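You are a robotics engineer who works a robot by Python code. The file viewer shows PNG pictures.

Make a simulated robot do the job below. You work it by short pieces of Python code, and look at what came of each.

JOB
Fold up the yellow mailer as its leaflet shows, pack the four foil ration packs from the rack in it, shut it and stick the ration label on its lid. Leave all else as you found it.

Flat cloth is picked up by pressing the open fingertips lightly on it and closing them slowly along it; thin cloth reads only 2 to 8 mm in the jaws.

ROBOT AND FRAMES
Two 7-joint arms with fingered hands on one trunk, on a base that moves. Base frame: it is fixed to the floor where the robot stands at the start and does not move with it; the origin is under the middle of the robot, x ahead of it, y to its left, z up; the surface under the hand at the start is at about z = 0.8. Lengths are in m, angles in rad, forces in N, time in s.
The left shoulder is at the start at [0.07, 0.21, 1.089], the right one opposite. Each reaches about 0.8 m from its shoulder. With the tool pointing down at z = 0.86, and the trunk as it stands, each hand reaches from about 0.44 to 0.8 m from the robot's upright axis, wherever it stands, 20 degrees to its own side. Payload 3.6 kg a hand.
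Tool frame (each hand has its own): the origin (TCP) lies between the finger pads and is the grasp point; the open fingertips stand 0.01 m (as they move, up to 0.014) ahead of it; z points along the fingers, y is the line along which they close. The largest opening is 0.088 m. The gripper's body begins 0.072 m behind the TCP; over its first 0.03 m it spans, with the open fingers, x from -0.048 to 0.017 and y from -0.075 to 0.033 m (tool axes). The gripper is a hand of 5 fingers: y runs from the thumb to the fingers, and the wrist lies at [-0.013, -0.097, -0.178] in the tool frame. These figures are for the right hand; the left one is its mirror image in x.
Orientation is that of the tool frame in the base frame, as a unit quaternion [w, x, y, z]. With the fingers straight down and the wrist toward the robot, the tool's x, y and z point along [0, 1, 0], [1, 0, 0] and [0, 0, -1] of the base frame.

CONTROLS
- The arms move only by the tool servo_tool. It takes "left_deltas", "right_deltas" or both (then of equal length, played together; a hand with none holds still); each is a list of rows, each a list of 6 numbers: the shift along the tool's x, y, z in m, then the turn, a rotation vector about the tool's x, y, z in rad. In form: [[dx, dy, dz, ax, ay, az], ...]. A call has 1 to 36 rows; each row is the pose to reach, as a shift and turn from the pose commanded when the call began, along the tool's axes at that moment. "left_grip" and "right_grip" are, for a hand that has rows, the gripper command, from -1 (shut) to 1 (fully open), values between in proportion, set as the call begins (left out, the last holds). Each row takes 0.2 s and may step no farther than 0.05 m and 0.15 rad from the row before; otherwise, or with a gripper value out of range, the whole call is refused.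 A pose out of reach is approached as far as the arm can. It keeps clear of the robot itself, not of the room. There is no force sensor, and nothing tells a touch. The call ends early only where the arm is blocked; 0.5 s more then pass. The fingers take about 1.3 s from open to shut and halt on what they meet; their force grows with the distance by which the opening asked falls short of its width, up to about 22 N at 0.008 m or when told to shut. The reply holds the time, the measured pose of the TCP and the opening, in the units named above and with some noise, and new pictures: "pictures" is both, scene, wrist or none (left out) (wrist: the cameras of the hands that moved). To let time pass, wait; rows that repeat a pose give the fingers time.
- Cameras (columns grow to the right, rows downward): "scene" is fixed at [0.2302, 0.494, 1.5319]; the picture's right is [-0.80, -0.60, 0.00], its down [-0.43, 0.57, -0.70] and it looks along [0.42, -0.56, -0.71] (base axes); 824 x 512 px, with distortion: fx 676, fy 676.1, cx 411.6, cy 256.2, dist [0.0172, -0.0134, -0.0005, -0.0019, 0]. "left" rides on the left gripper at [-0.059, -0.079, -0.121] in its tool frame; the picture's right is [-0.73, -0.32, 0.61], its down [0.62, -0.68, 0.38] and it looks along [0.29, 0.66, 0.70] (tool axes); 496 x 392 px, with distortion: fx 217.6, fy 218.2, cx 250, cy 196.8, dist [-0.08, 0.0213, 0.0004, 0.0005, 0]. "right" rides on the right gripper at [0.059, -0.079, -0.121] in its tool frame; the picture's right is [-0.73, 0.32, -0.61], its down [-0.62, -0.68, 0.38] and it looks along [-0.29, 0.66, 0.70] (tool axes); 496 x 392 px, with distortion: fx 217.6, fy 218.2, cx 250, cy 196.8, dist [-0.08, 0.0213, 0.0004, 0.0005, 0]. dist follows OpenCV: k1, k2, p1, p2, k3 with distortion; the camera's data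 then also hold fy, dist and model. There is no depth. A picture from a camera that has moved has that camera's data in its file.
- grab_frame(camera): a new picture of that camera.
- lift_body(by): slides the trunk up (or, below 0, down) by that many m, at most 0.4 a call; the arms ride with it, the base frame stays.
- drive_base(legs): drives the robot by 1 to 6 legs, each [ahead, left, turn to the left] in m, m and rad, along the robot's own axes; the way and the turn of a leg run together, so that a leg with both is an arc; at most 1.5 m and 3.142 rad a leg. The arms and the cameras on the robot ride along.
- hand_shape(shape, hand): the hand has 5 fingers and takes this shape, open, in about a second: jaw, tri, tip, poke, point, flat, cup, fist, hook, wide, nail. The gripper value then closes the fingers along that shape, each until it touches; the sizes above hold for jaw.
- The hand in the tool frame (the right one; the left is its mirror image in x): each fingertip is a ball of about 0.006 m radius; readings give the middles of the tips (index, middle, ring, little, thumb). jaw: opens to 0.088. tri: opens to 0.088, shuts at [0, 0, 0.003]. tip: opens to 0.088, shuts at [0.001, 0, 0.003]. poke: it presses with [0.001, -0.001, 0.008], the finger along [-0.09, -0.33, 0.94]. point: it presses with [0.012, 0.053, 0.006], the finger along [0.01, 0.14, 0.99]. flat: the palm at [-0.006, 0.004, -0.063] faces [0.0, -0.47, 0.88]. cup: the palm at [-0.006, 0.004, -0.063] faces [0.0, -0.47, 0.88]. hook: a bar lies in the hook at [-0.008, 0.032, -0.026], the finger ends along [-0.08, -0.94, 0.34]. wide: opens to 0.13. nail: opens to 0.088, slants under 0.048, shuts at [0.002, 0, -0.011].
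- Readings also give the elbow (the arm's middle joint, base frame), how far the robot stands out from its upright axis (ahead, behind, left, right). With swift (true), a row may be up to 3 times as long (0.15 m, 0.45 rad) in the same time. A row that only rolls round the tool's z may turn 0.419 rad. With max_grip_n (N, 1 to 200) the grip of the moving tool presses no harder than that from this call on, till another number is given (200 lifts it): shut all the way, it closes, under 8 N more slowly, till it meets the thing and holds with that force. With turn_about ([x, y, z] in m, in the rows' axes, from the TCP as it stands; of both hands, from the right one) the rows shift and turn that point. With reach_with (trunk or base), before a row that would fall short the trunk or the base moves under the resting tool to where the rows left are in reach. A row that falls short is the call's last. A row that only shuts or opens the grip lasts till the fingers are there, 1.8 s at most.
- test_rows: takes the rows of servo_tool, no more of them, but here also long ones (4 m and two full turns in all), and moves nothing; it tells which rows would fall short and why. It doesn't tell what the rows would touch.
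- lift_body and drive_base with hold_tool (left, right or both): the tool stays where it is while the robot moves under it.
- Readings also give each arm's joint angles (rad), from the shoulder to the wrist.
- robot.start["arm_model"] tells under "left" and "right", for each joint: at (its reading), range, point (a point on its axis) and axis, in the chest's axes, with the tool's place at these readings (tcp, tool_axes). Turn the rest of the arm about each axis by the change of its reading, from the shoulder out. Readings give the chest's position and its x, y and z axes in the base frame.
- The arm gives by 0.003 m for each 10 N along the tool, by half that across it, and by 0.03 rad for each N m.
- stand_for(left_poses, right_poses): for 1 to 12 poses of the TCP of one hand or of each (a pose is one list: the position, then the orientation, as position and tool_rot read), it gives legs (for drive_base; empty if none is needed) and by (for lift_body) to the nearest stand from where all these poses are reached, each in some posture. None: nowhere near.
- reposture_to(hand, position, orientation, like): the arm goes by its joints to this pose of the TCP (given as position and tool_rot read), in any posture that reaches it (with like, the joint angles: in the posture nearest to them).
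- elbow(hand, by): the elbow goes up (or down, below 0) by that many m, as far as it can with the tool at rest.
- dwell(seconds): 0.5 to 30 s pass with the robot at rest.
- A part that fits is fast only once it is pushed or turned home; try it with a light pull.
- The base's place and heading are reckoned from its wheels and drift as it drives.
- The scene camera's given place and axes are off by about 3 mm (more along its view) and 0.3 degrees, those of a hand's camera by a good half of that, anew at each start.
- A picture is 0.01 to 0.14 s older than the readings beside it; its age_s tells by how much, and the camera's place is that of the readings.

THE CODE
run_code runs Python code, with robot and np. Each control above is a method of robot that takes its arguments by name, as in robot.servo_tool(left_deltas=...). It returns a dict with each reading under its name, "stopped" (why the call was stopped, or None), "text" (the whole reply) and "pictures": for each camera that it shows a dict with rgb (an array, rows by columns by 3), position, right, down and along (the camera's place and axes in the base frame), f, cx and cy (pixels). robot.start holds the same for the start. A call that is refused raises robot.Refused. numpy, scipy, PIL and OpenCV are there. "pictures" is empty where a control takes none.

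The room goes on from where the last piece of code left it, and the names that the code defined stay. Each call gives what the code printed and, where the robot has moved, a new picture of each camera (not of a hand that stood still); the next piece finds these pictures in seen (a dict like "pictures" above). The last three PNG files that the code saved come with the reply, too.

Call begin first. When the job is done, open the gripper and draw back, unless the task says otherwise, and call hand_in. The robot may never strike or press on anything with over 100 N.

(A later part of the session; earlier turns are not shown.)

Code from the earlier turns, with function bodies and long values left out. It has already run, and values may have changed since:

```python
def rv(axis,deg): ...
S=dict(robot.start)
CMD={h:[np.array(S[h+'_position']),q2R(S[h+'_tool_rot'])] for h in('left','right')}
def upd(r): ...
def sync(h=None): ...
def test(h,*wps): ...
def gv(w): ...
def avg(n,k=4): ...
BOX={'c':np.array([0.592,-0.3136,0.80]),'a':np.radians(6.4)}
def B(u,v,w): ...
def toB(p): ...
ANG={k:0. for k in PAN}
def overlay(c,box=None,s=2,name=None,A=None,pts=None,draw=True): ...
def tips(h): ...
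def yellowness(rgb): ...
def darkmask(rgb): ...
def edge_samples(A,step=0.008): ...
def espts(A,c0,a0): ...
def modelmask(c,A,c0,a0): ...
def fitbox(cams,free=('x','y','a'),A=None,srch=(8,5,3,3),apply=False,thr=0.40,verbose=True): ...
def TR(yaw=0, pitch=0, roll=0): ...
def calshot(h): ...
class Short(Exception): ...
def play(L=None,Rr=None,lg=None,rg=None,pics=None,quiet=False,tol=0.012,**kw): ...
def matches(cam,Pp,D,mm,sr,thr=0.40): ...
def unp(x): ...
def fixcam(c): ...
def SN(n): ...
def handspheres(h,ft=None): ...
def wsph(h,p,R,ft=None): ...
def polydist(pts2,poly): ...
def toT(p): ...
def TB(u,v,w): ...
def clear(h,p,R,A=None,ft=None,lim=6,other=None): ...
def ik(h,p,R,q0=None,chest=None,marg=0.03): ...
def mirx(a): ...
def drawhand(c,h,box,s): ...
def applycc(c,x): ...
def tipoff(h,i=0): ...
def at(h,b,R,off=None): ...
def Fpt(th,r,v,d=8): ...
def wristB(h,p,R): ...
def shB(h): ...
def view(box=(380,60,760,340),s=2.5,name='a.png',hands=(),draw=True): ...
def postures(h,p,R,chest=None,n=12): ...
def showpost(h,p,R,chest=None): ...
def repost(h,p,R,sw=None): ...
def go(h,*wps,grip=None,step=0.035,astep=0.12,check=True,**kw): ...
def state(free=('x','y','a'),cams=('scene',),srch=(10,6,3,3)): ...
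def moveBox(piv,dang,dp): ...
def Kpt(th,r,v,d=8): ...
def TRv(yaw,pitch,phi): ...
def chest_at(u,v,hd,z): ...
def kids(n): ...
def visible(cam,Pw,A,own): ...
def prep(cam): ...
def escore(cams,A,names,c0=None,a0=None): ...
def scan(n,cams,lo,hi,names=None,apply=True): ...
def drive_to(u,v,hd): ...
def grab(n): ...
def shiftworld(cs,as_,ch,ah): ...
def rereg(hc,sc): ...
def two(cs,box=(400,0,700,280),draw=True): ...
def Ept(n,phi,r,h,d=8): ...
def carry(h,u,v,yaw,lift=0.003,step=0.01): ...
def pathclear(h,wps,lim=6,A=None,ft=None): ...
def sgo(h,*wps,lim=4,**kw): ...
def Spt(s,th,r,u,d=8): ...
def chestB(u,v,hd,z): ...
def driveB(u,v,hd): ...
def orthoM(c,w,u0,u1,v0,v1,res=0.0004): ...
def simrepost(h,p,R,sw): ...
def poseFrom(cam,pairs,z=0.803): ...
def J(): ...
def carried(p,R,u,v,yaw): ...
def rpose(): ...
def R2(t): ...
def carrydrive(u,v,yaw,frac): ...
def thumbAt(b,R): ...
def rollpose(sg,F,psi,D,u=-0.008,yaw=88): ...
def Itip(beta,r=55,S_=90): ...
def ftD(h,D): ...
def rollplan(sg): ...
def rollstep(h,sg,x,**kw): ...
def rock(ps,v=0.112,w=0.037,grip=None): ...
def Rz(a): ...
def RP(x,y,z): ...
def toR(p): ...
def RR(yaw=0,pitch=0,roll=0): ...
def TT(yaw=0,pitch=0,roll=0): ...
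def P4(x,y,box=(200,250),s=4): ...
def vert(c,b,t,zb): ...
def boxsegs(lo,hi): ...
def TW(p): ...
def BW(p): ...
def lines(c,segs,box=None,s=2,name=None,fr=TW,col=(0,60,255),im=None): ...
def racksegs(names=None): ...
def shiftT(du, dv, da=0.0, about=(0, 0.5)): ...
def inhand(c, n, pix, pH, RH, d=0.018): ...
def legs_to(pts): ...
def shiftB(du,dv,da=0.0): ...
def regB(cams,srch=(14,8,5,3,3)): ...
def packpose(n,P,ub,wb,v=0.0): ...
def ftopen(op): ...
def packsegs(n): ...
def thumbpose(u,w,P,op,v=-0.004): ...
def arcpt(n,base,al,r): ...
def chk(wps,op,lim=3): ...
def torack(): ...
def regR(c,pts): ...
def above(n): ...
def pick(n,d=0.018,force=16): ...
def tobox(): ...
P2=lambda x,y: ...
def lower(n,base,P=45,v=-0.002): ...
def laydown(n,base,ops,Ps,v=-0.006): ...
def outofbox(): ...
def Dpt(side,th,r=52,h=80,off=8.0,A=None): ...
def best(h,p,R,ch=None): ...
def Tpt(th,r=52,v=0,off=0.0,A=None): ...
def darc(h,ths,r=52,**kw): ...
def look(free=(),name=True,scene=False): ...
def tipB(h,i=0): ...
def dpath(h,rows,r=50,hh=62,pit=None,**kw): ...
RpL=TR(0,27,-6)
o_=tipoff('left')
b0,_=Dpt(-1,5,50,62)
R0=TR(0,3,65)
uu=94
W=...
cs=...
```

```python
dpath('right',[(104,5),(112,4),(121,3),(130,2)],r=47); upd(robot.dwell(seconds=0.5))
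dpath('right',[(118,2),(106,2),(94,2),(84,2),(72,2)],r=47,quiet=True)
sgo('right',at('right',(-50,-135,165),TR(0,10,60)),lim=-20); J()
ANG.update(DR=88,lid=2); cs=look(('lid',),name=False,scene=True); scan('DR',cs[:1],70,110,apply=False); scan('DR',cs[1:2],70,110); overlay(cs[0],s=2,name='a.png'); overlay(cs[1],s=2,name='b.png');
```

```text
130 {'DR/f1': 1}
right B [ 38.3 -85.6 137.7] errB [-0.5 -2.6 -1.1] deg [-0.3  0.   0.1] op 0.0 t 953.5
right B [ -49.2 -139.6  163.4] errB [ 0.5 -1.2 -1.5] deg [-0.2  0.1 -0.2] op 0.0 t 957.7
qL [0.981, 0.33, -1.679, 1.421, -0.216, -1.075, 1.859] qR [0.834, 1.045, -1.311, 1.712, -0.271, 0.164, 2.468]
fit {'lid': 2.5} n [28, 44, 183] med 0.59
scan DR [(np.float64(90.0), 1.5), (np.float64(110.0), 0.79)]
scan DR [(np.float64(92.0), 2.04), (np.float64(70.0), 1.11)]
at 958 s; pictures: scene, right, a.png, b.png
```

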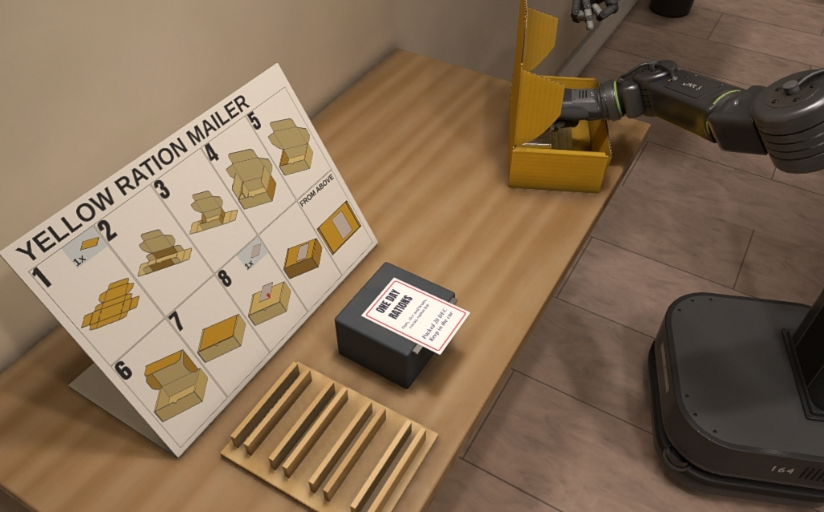

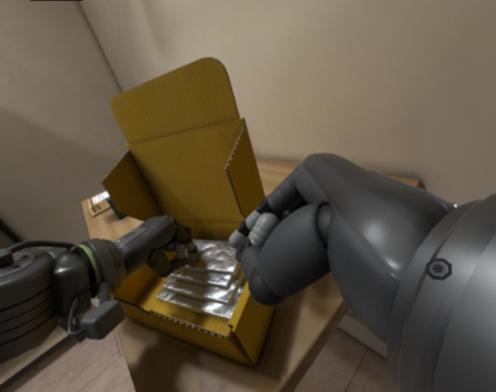

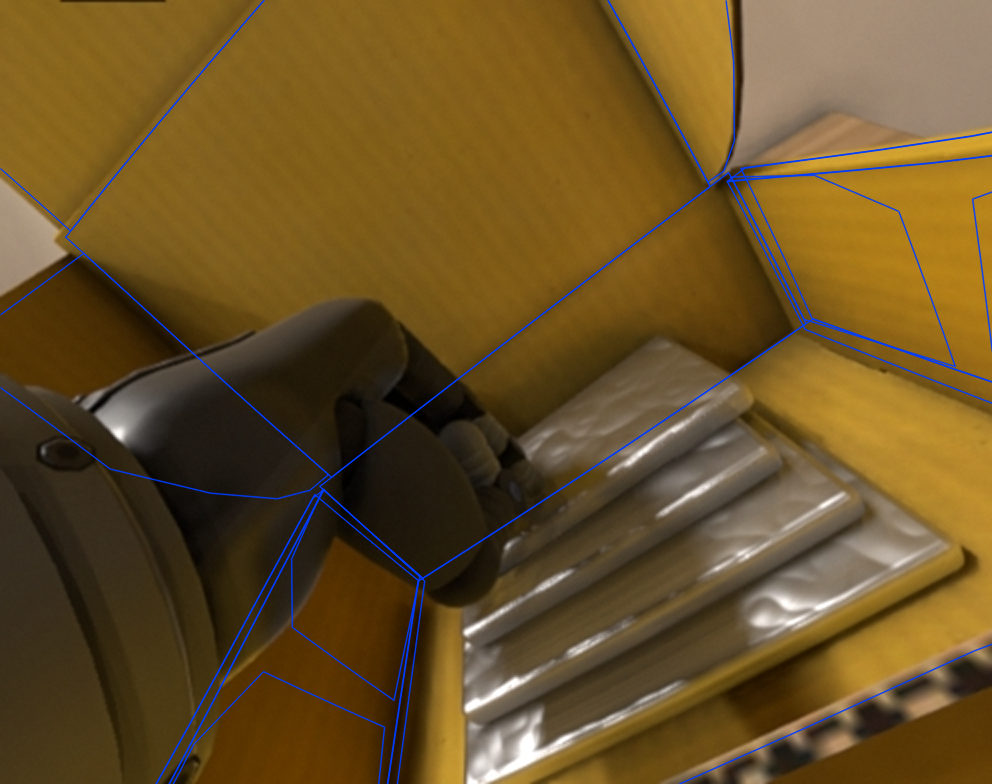

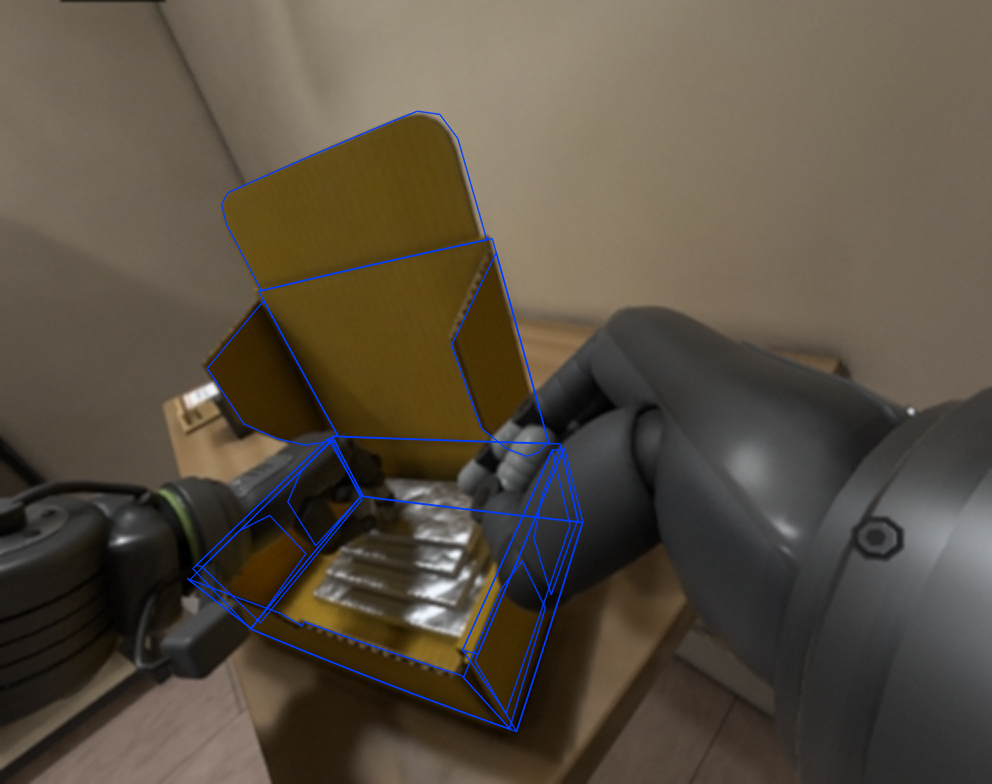

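```python
ANG['DR']=90
go('left',at('left',(24,15,60),RpL,o_),step=0.008,quiet=True)
sgo('left',at('left',(-25,20,130),RpL),at('left',(-70,100,170),TR(0,18,-10)),at('left',(-70,215,190),TR(0,12,-25)),lim=3); J()
sgo('right',(B(-0.09,-0.15,0.21),TR(0,20,35))); upd(robot.hand_shape(shape='jaw',hand='right')); sync('right')
play(Rr=[CMD['right']]*2,rg=gv(0.04),max_grip_n=200); J()
cs=look(('x','y','a','lid','T'),scene=True)
for roll in(0,20,35):
    for th,pit in((0,18),(50,55),(100,85)):
        b,AA=Tpt(th,v=-20); print(roll,' T',th,best('right',B(*(b/1e3)),TR(0,pit,roll)), clear('right',B(*(b/1e3)),TR(0,pit,roll),A=AA,ft=ftopen(0.004)*[-1,1,1],lim=5))
```

```text
left B [-70.7 216.7 191.7] errB [-2.5 -1.   0.1] deg [0.1 0.2 0.1] op 0.0001 t 962.5
qL [1.126, 1.302, -1.504, 2.201, 0.456, -0.648, 1.573] qR [0.829, 1.047, -1.306, 1.714, -0.269, 0.168, 2.464]
right B [ -91.7 -150.1  210.2] errB [-1.7 -0.1  0.2] deg [-0.   0.1  0.1] op 0.0 t 964.4
right B [ -91.7 -150.3  210.2] errB [ 0.1 -0.1  0.1] deg [0. 0. 0.] op 0.0385 t 966.9
qL [1.127, 1.302, -1.504, 2.199, 0.459, -0.648, 1.569] qR [1.496, 1.229, -1.988, 2.182, -0.127, -0.405, 2.189]
fit {'x': -1.1, 'y': 1.7, 'a': -0.1, 'lid': 2.5, 'T': 11.8} n [133, 117, 192] med 0.47
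0  T 0 [(60, 0.08), (80, 0.18), (100, 0.32), (120, 0.47), (140, 0.17)] {'T/f0': 2, 'T/tip0': 1, 'T/f1': 2, 'T/tip1': 1, 'T/f2': 1, 'T/tip2': 0, 'T/f3': 0, 'T/tip3': -2, 'T/th': 4, 'T/tip4': -1}
0  T 50 [(20, 0.5), (40, 0.42), (60, 0.24), (80, 0.1)] {'T/f0': 3, 'T/tip0': 0, 'T/f1': 3, 'T/tip1': 0, 'T/f2': 3, 'T/tip2': 0, 'T/f3': 4, 'T/tip3': 1, 'T/th': 3, 'T/tip4': 0}
0  T 100 [(20, 0.49), (40, 0.39), (60, 0.17)] {'T/f0': 4, 'T/tip0': -1, 'T/f1': 4, 'T/tip1': -1, 'T/f2': 5, 'T/tip2': 0, 'T/tip3': 4, 'T/th': 1, 'T/tip4': 1}
20  T 0 [(20, 0.19), (40, 0.28), (60, 0.39), (80, 0.54), (100, 0.69), (120, 0.41), (140, 0.1)] {'T/f0': 2, 'T/tip0': 0, 'T/f1': 3, 'T/tip1': 2, 'T/f2': 4, 'T/tip2': 2, 'T/f3': 4, 'T/tip3': 2, 'T/th': 3, 'T/tip4': -1}
20  T 50 [(20, 0.57), (40, 0.71), (60, 0.68), (80, 0.51), (100, 0.35), (120, 0.21)] {'T/f0': 3, 'T/tip0': 0, 'T/f1': 4, 'T/tip1': 1, 'T/f2': 4, 'T/tip2': 1, 'T/f3': 5, 'T/tip3': 2, 'T/th': 3, 'T/tip4': 0}
20  T 100 [(20, 0.54), (40, 0.68), (60, 0.48), (80, 0.25)] {'T/f0': 4, 'T/tip0': 0, 'T/f1': 3, 'T/tip1': -2, 'T/f2': 2, 'T/tip2': -2, 'T/tip3': 1, 'T/th': 1, 'T/tip4': 1}
35  T 0 [(20, 0.36), (40, 0.5), (60, 0.66), (80, 0.83), (100, 0.76), (120, 0.38)] {'T/f0': 1, 'T/tip0': 0, 'T/f1': 4, 'T/tip1': 2, 'T/tip2': 4, 'T/th': 3, 'T/tip4': -1}
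35  T 50 [(20, 0.6), (40, 0.79), (60, 0.79), (80, 0.63), (100, 0.37), (120, 0.14)] {'T/f0': 3, 'T/tip0': 0, 'T/f1': 4, 'T/tip1': 1, 'T/f2': 4, 'T/tip2': 1, 'T/tip3': 3, 'T/th': 3, 'T/tip4': 0}
35  T 100 [(20, 0.55), (40, 0.72), (60, 0.59), (80, 0.39), (100, 0.18)] {'T/f0': 4, 'T/tip0': 0, 'T/f1': 2, 'T/tip1': -2, 'T/f2': 1, 'T/tip2': -4, 'T/f3': 3, 'T/tip3': -2, 'T/th': 1, 'T/tip4': 1}
at 967 s; pictures: scene, right, left, a.png, b.png
```

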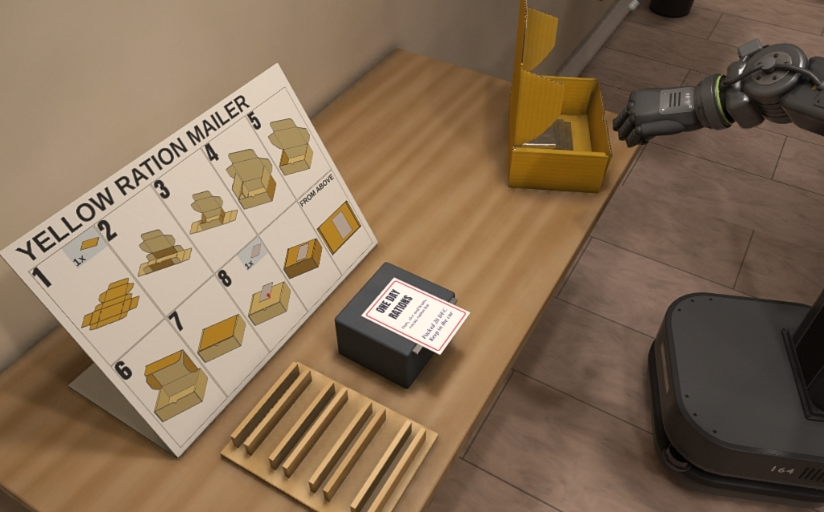

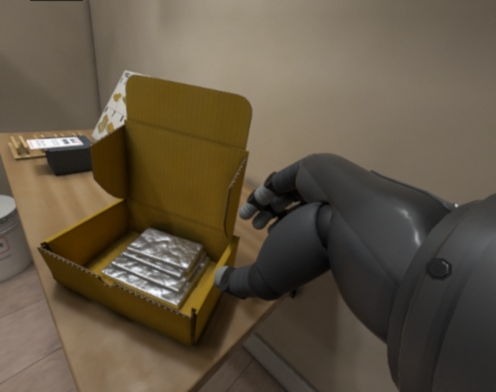

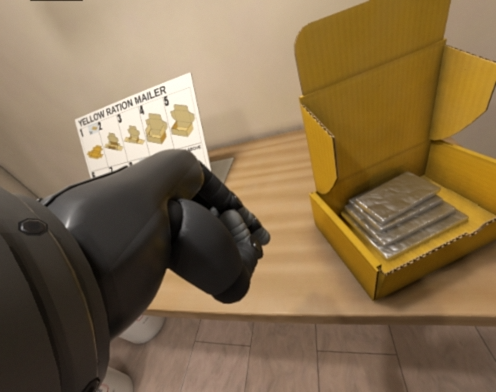

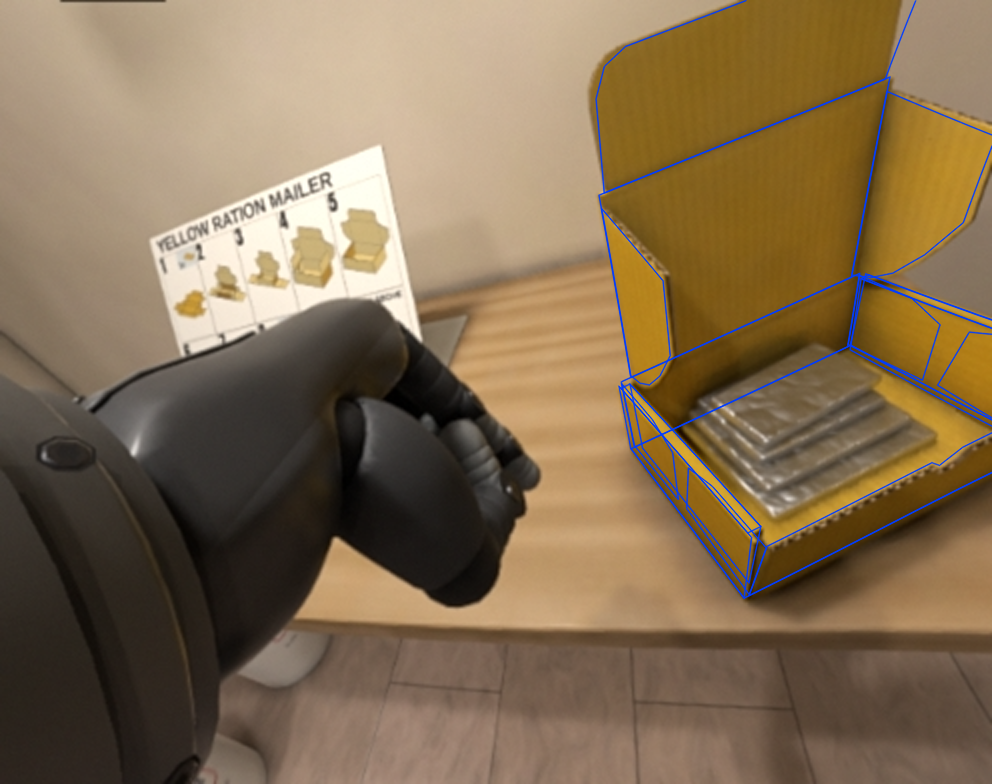

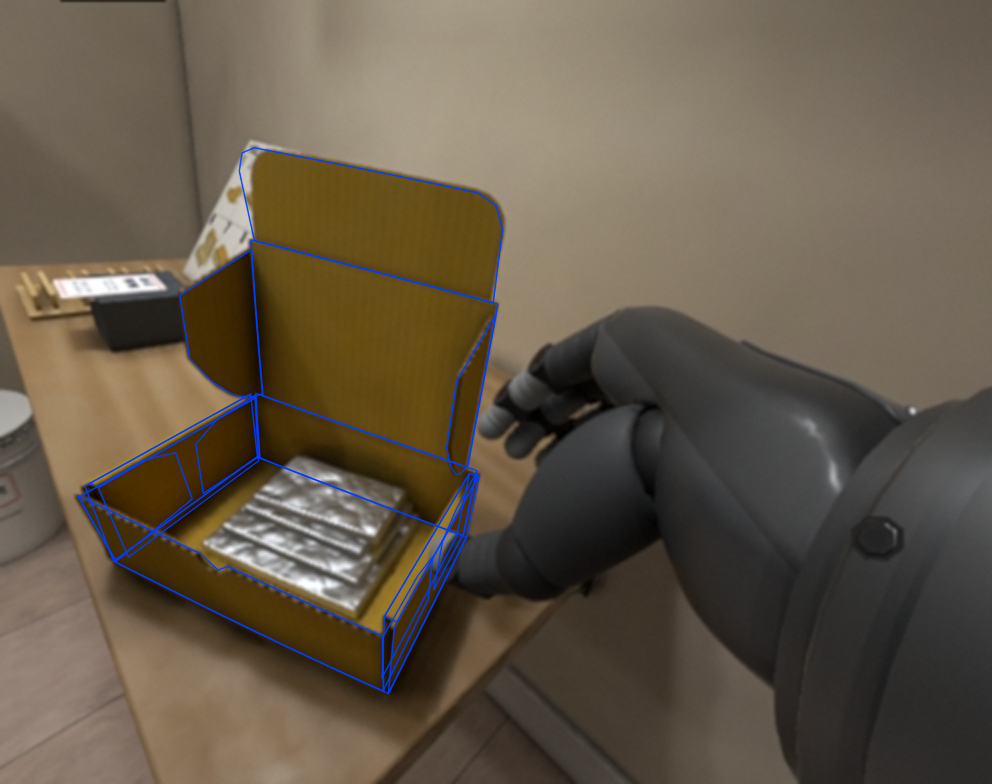

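```python
ANG['T']=0; scan('T',cs[:2],-12,12)
def RT(P,roll=22): return TR(0,P,roll)@rv([0,0,1],-5)
b,_=Tpt(ANG['T'],r=52,v=-15); print(b)
Rr_=RT(12); pg=B(*(b/1e3))
W=[(B(-0.03,-0.08,0.31),RT(22)),(B(0.04,-0.03,0.335),RT(16)),(pg+[0,0,0.045],Rr_),(pg,Rr_)]
print(pathclear('right',W,5))
sgo('right',*W,lim=3,step=0.025); J()
cs=look()
```

```text
scan T [(np.float64(10.0), 6.47), (np.float64(-11.0), 4.79)]
[ 67.6844 -15.     272.1097]
{}
right B [ 67.9 -14.6 269.9] errB [ 0.2  0.4 -2.2] deg [-0.1 -0.3 -0.2] op 0.0389 t 971.1
qL [1.175, 1.306, -1.552, 2.204, 0.454, -0.644, 1.585] qR [1.873, 0.429, -2.129, 1.567, 0.85, -0.487, 1.709]
at 972 s; pictures: scene, right, a.png, b.png
```

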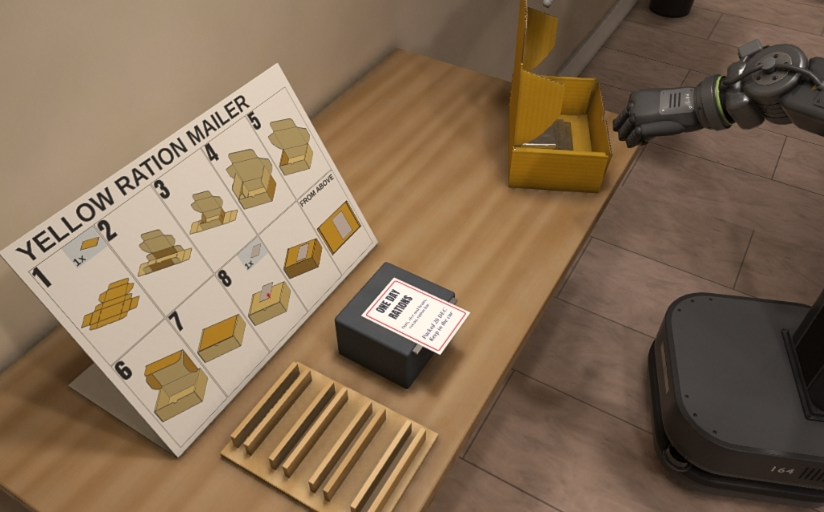

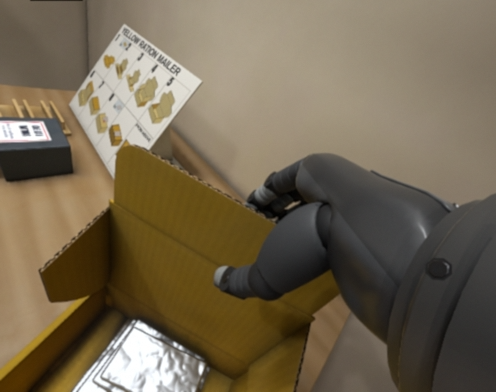

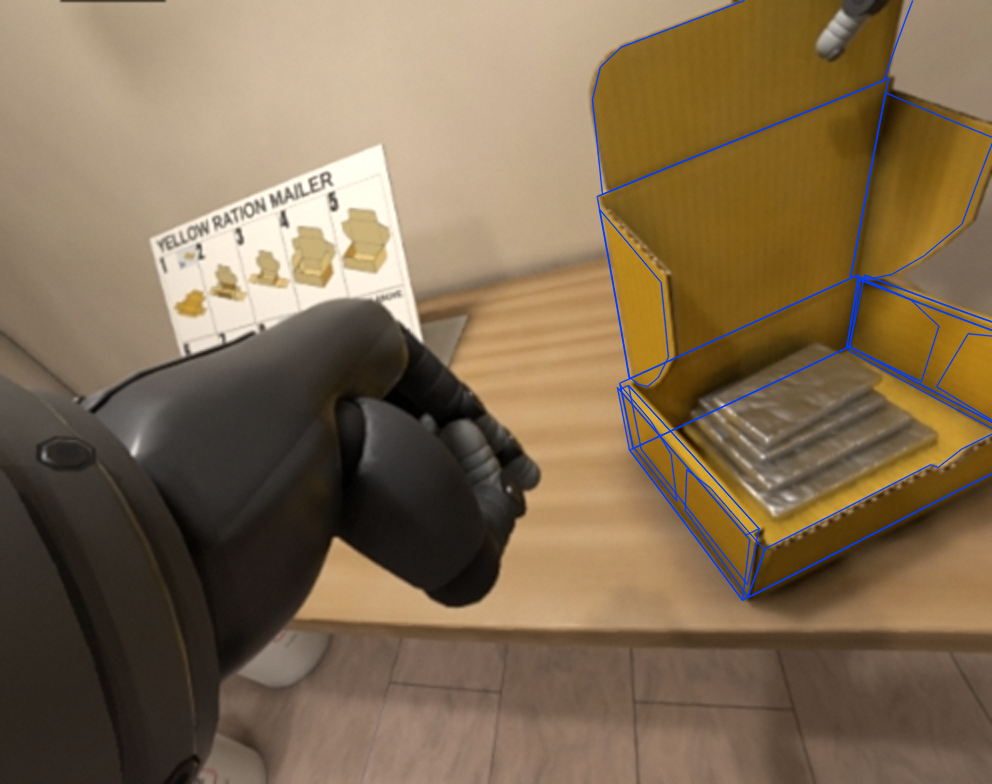

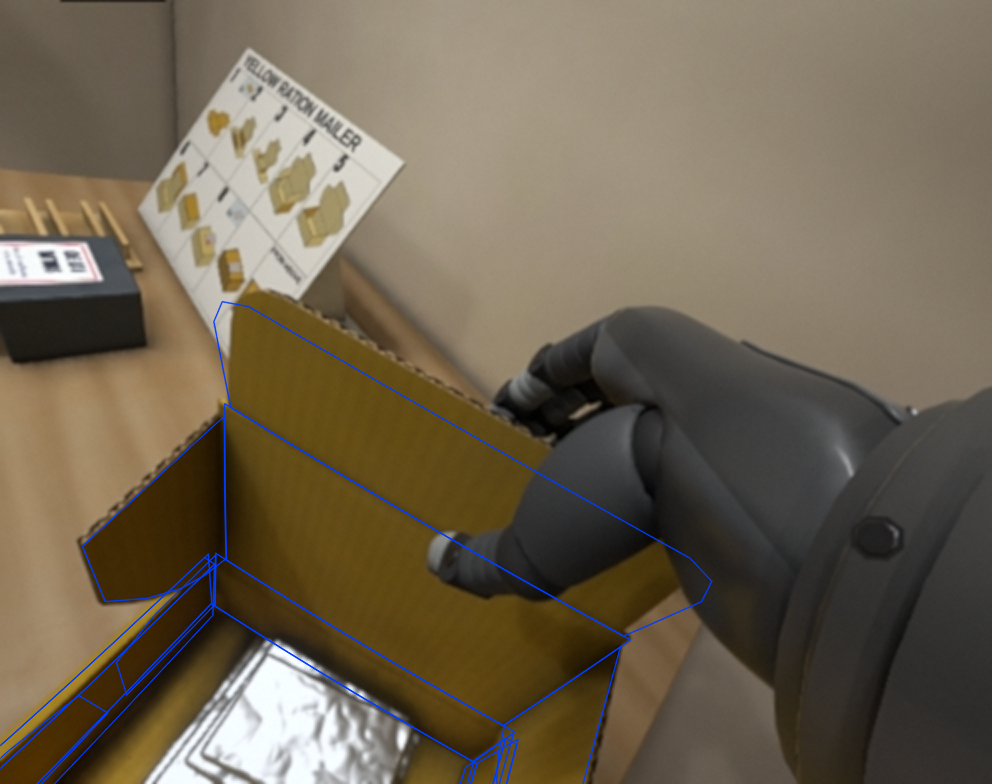

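```python
ANG['T']=0
b,_=Tpt(3,r=52,v=-15); go('right',(B(*(b/1e3)),RT(12)),step=0.005,quiet=True)
play(Rr=[CMD['right']]*2,rg=-1,max_grip_n=18); upd(robot.dwell(seconds=0.5)); print(S['right_fingertips'])
def tarc(ths,ph=2.5,r=52,**kw):
    w=[]
    for th in ths:
        b,_=Tpt(th,r=r,v=-15,A=dict(ANG,lid=ph)); w.append((B(*(b/1e3)),RT(12+0.80*th)))
    go('right',*w,step=0.006,astep=0.08,**kw)
tarc(range(8,51,7)); J()
ANG['T']=50; cs=look(('x','y','a','lid'),scene=True)
```

```text
right B [ 74.4 -15.7 271.6] errB [ 0.4 -0.7 -1.3] deg [-0.3 -0.3 -0.3] op 0.0 t 974.5
[[0.0044, 0.0033, 0.0037], [-0.0093, 0.0031, 0.0026], [-0.0231, 0.0, 0.0016], [-0.0354, -0.0003, -0.0096], [0.0011, -0.0068, 0.0021]]
right B [ 37.1 -15.7 258.9] errB [ 0.  -0.7  4.7] deg [-0.  -0.6  0.2] op 0.0 t 978.3
qL [1.183, 1.304, -1.552, 2.204, 0.473, -0.648, 1.574] qR [1.375, 0.614, -1.845, 1.824, -0.572, -0.923, 2.169]
fit {'x': 3.1, 'y': -0.1, 'a': -1.1, 'lid': 6.3} n [107, 2, 204] med 0.36
at 979 s; pictures: scene, right, a.png, b.png
```

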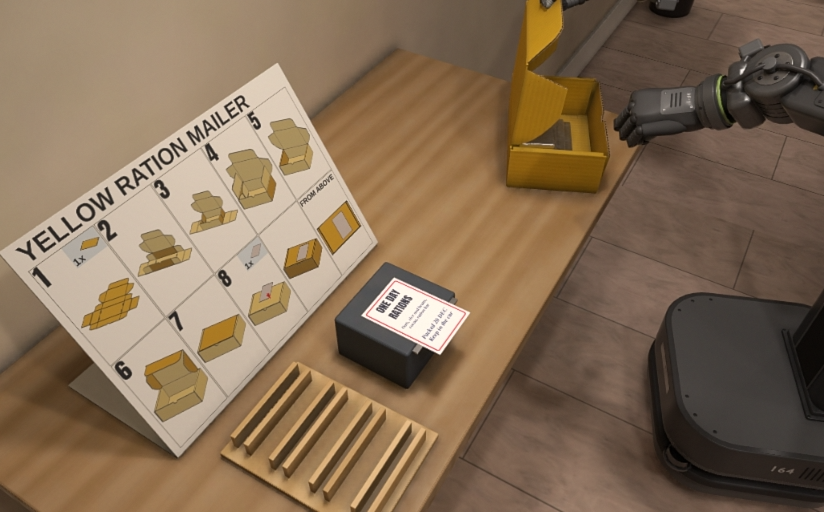

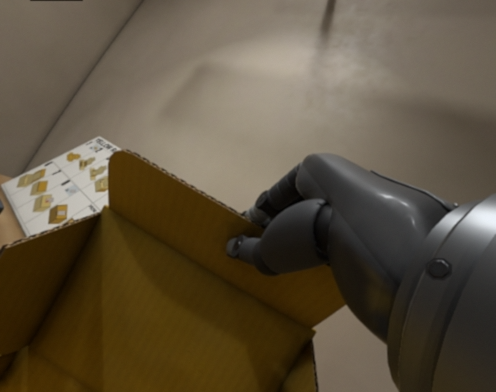

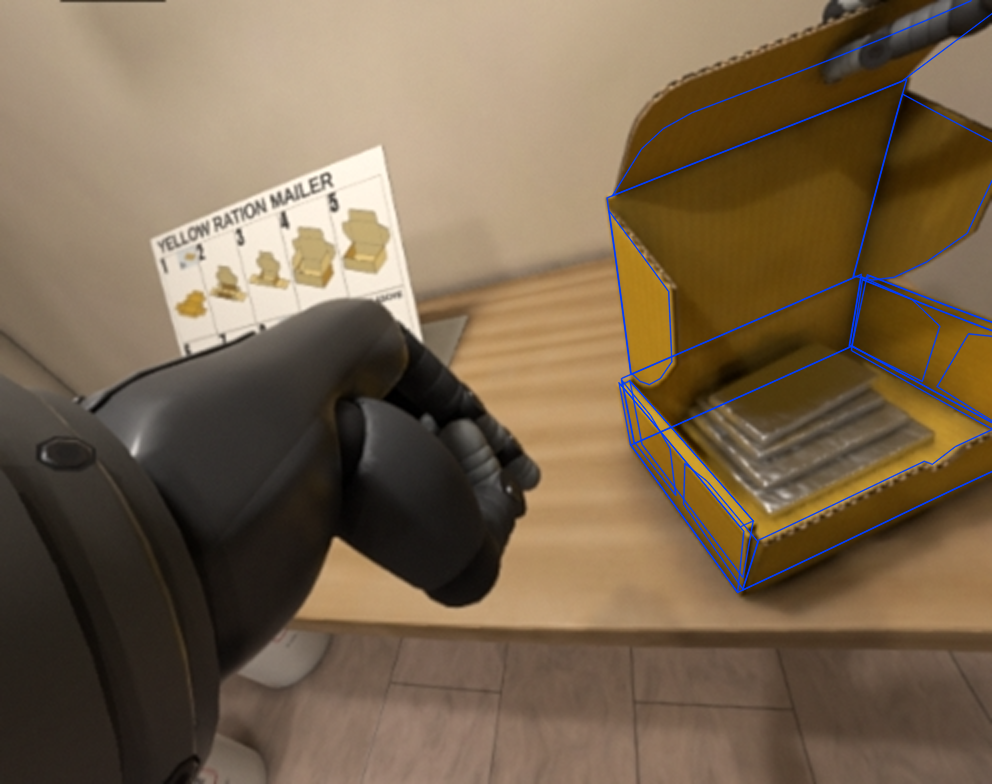

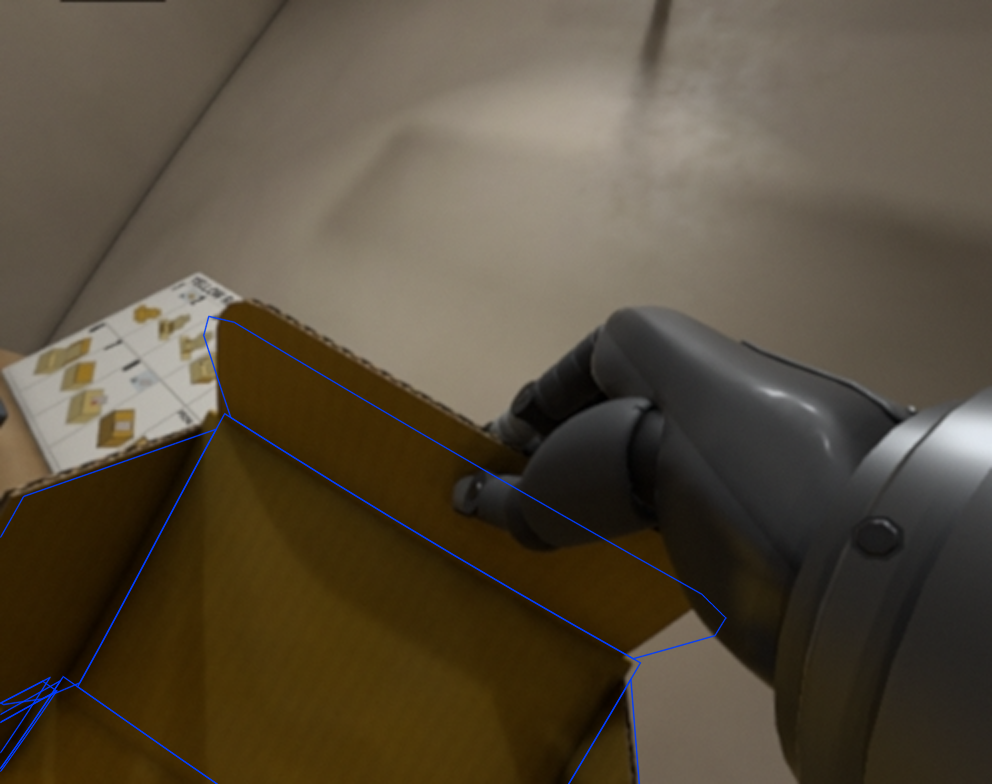

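```python
scan('T',cs[:2],25,60)
tarc(range(57,100,7)); J()
ANG['T']=94; cs=look(('x','y','a','lid'),scene=True,name=False); scan('T',cs[:2],75,110); overlay(cs[0],s=2,name='a.png'); overlay(cs[1],s=2,name='b.png');
```

```text
scan T [(np.float64(40.0), 5.25), (np.float64(59.0), 3.04), (np.float64(26.0), 2.61)]
right B [ 26.6 -15.  213.4] errB [ 0.9 -0.   0.8] deg [-0.3 -0.9 -0.2] op 0.0 t 982.2
qL [1.178, 1.304, -1.552, 2.203, 0.463, -0.646, 1.581] qR [0.984, 0.415, -1.768, 1.285, -1.585, -1.309, 2.519]
fit {'x': 5.5, 'y': 3.1, 'a': -1.8, 'lid': 5.2} n [143, 6, 236] med 0.33
scan T [(np.float64(99.0), 10.15), (np.float64(110.0), 6.3), (np.float64(77.0), 5.73)]
at 983 s; pictures: scene, right, a.png, b.png
```

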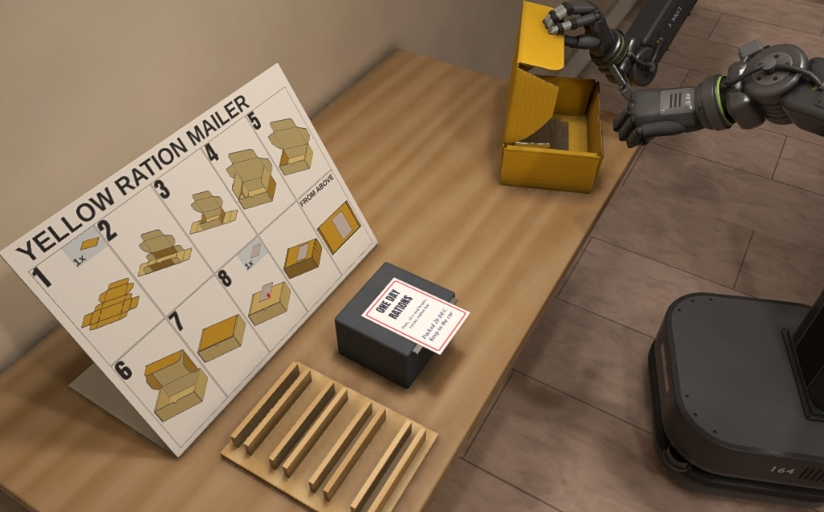

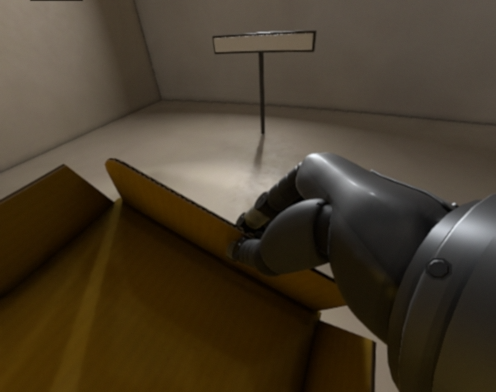

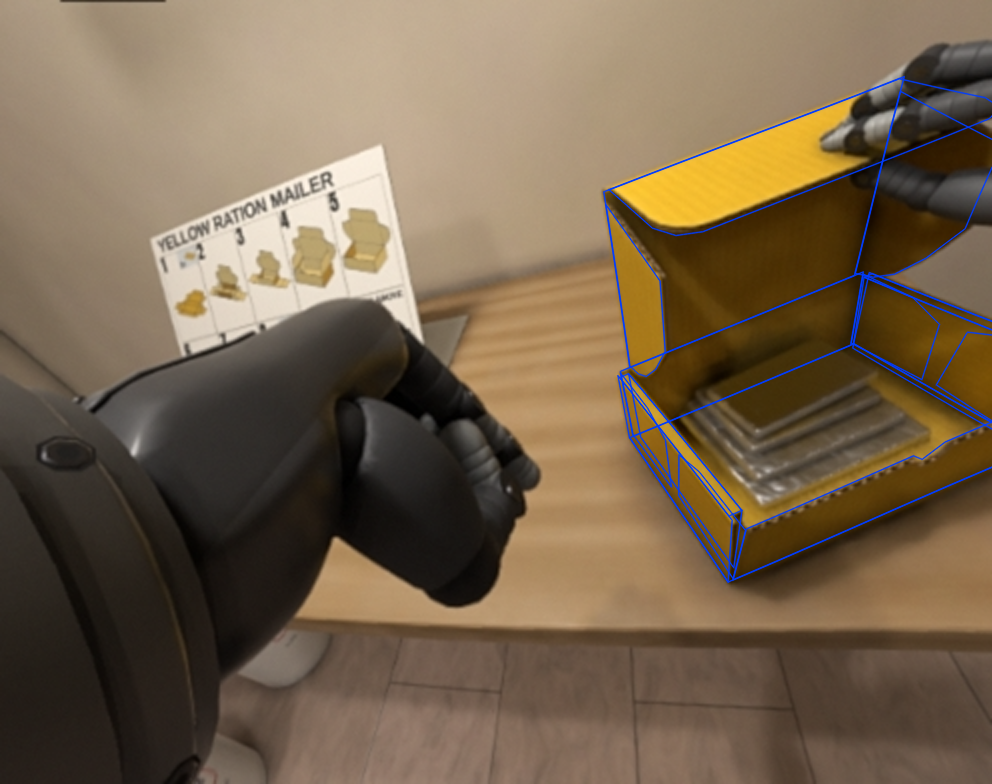

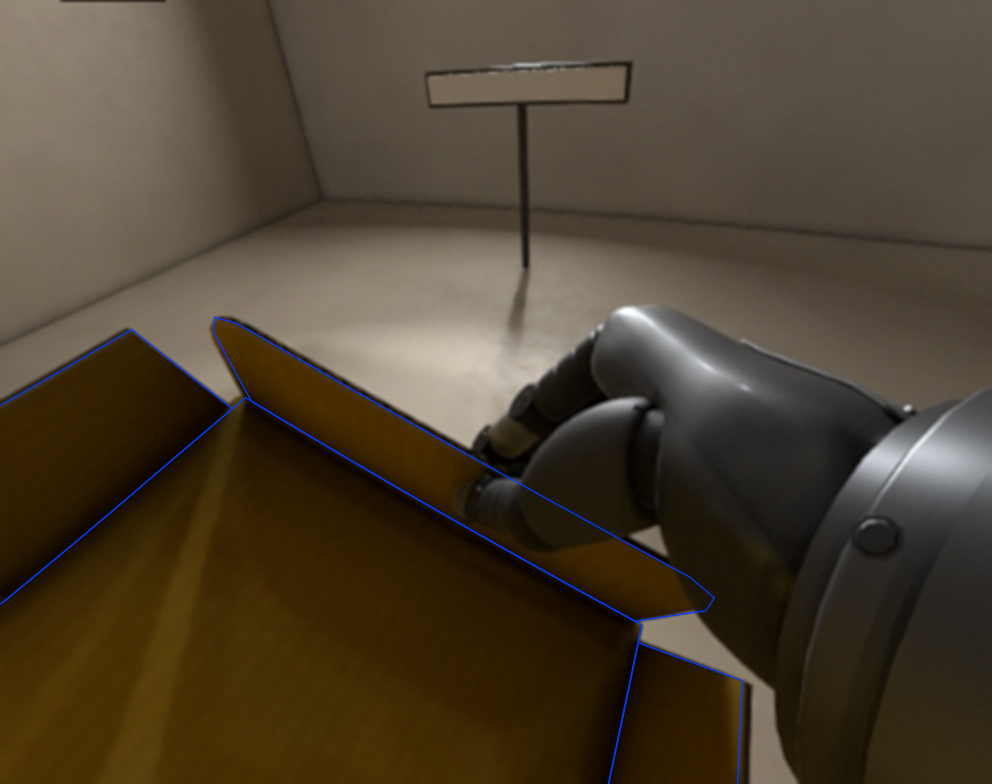

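```python
p0,R0_=CMD['right']; w=[]
for th in(92,85,78,71,66):
    b,_=Tpt(th,r=52,v=-15,A=dict(ANG,lid=4)); w.append((B(*(b/1e3)),RT(12+0.8*th)))
print(toB(p0),[toB(x[0]).round(4) for x in w])
go('right',*w,step=0.006,astep=0.08)
play(Rr=[CMD['right']]*3,rg=gv(0.05),max_grip_n=200); upd(robot.dwell(seconds=0.6))
p,R=CMD['right']; go('right',(p-TR(0,62,0)[:,2]*0.05,R),step=0.012)
ANG['T']=60; cs=look(('x','y','a','lid'),scene=True,name=False); scan('T',cs[:2],45,80); overlay(cs[0],s=2,name='a.png'); overlay(cs[1],s=2,name='b.png'); J()
```

```text
[ 0.0198 -0.0144  0.2126] [array([ 0.0214, -0.015 ,  0.2175]), array([ 0.0213, -0.015 ,  0.2239]), array([ 0.0221, -0.015 ,  0.2302]), array([ 0.0236, -0.015 ,  0.2363]), array([ 0.0251, -0.015 ,  0.2406])]
right B [ 26.4 -15.2 239.1] errB [ 1.2 -0.2 -1.5] deg [-0.4 -0.5  0. ] op 0.0 t 985.0
right B [ 26.2 -15.3 239.3] errB [ 1.1 -0.3 -1.3] deg [-0.3 -0.4  0. ] op 0.0507 t 987.2
right B [-17.2 -15.1 261.4] errB [ 1.8 -0.1 -2.7] deg [-0.3 -0.4  0. ] op 0.0507 t 989.5
fit {'x': 1.9, 'y': -0.6, 'a': -0.1, 'lid': 3.0} n [116, 9, 243] med 0.24
scan T [(np.float64(66.0), 10.99), (np.float64(80.0), 6.21)]
qL [1.176, 1.304, -1.552, 2.204, 0.457, -0.644, 1.583] qR [0.984, 0.658, -1.545, 1.939, -0.937, -1.011, 1.97]
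at 990 s; pictures: scene, right, a.png, b.png
```

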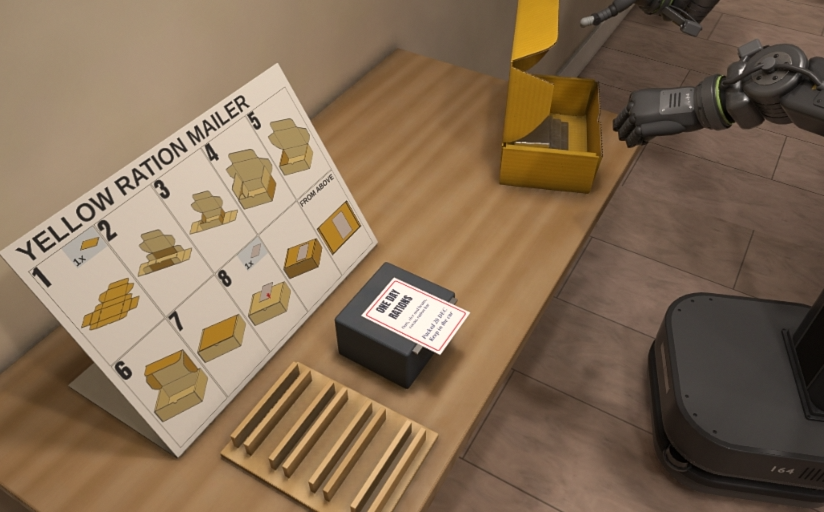

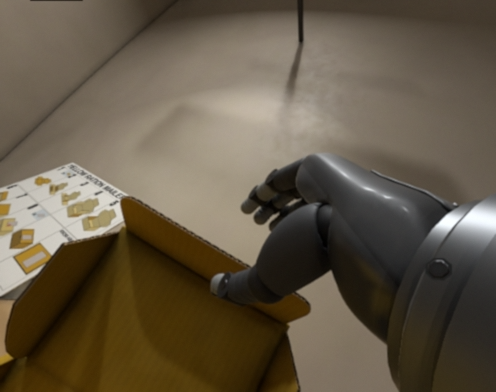

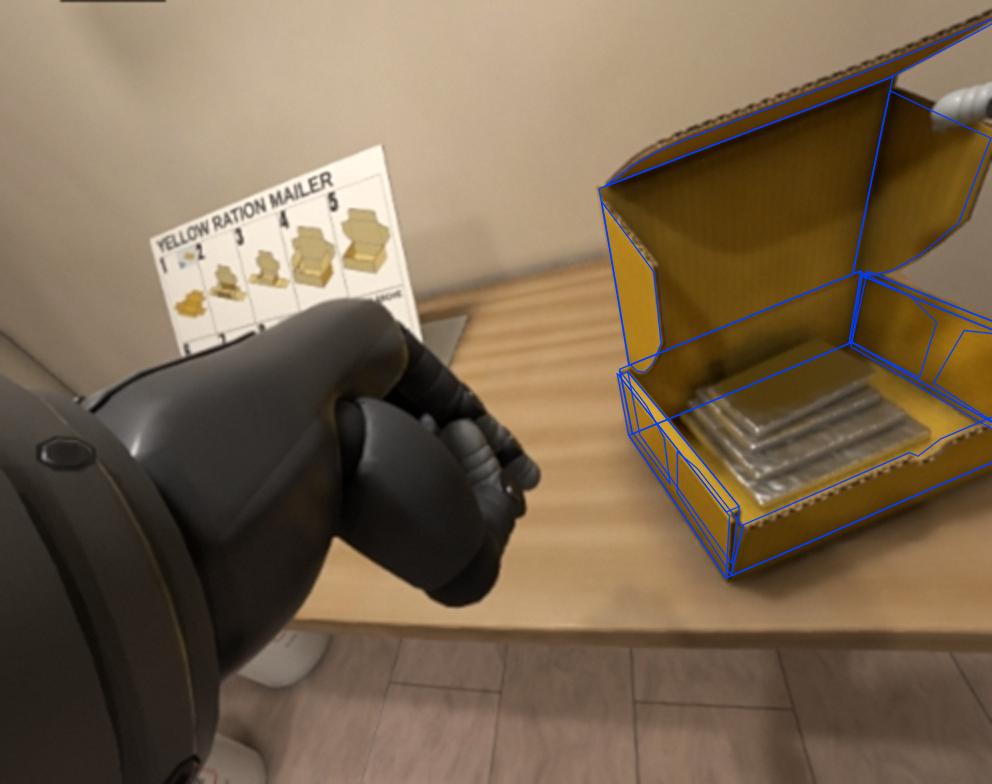

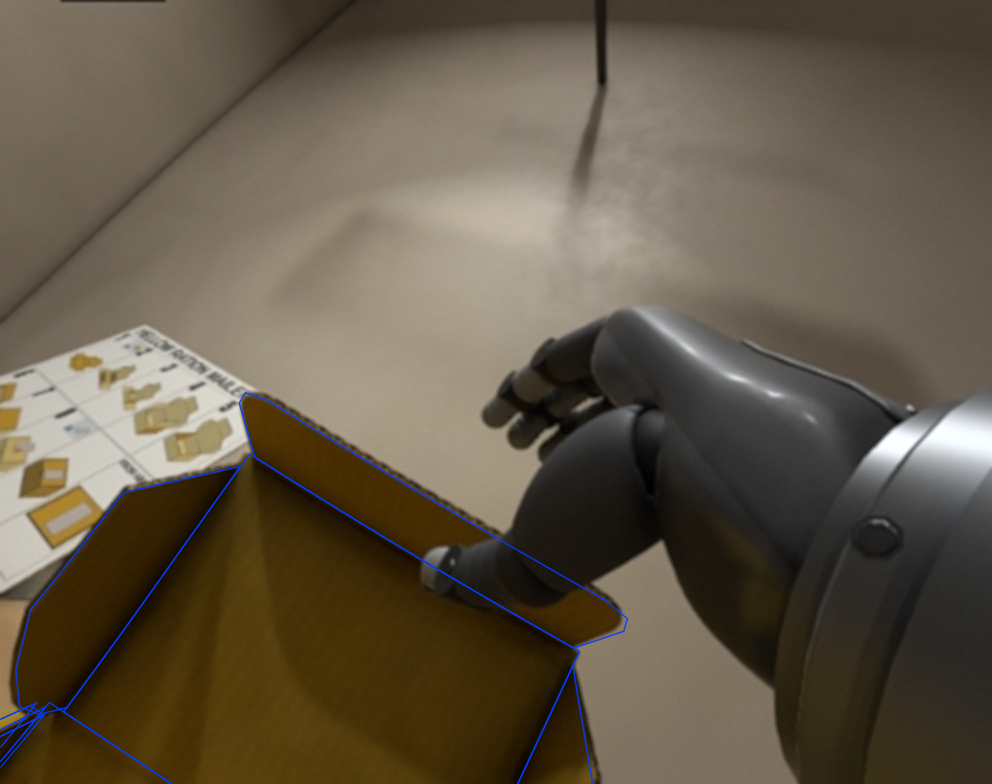

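```python
ANG['T']=64
sgo('right',(B(-0.09,-0.06,0.27),TR(0,40,22)),(B(-0.11,-0.10,0.25),TR(0,28,25)))
upd(robot.hand_shape(shape='poke',hand='right')); sync('right'); print(S['right_fingertips'])
sgo('left',at('left',(-70,230,180),TR(0,8,-30)),quiet=True)
legs_to([(B(-0.545,0.02,0),BOX['a'])]); J()
upd(robot.dwell(seconds=0.5)); cl=avg('left',2); cr=avg('right',2); sc=avg('scene',2)
fitbox([sc],free=('x','y','a','lid','K'))
_,cs_,as_=fitbox([sc]); _,ch,ah=fitbox([cl,cr],srch=(10,6,3,3)); shiftworld(cs_,as_,ch,ah)
overlay(cl,s=2,name='a.png'); overlay(cr,s=2,name='b.png'); overlay(sc,box=(450,0,700,230),s=4,name='s.png');
```

```text
right B [-108.2 -101.6  250. ] errB [ 1.8 -1.6  0. ] deg [-0.1 -0.5 -0.4] op 0.0507 t 991.9
[[0.0019, 0.0012, 0.003], [-0.0069, -0.0023, -0.0351], [-0.0206, -0.0062, -0.0412], [-0.0324, -0.007, -0.0474], [0.0094, 0.0006, -0.0331]]
None [0.1424, -0.6896, 0.478] T [-0.488 -0.306  0.444] B [-0.541  0.023  0.444]
qL [1.258, 1.297, -1.644, 2.011, 0.834, -0.4, 1.265] qR [1.066, 1.073, -1.447, 2.414, 0.009, -1.002, 1.775]
fit {'x': 0.7, 'y': 0.5, 'a': 0.1, 'lid': 1.5, 'K': 88.8} n [243] med 0.26
fit {'x': 0.1, 'y': 0.2, 'a': -0.0} n [238] med 0.26
fit {'x': -3.8, 'y': 1.7, 'a': 0.3} n [120, 50] med 0.52
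at 998 s; pictures: scene, right, left, a.png, b.png, s.png
```

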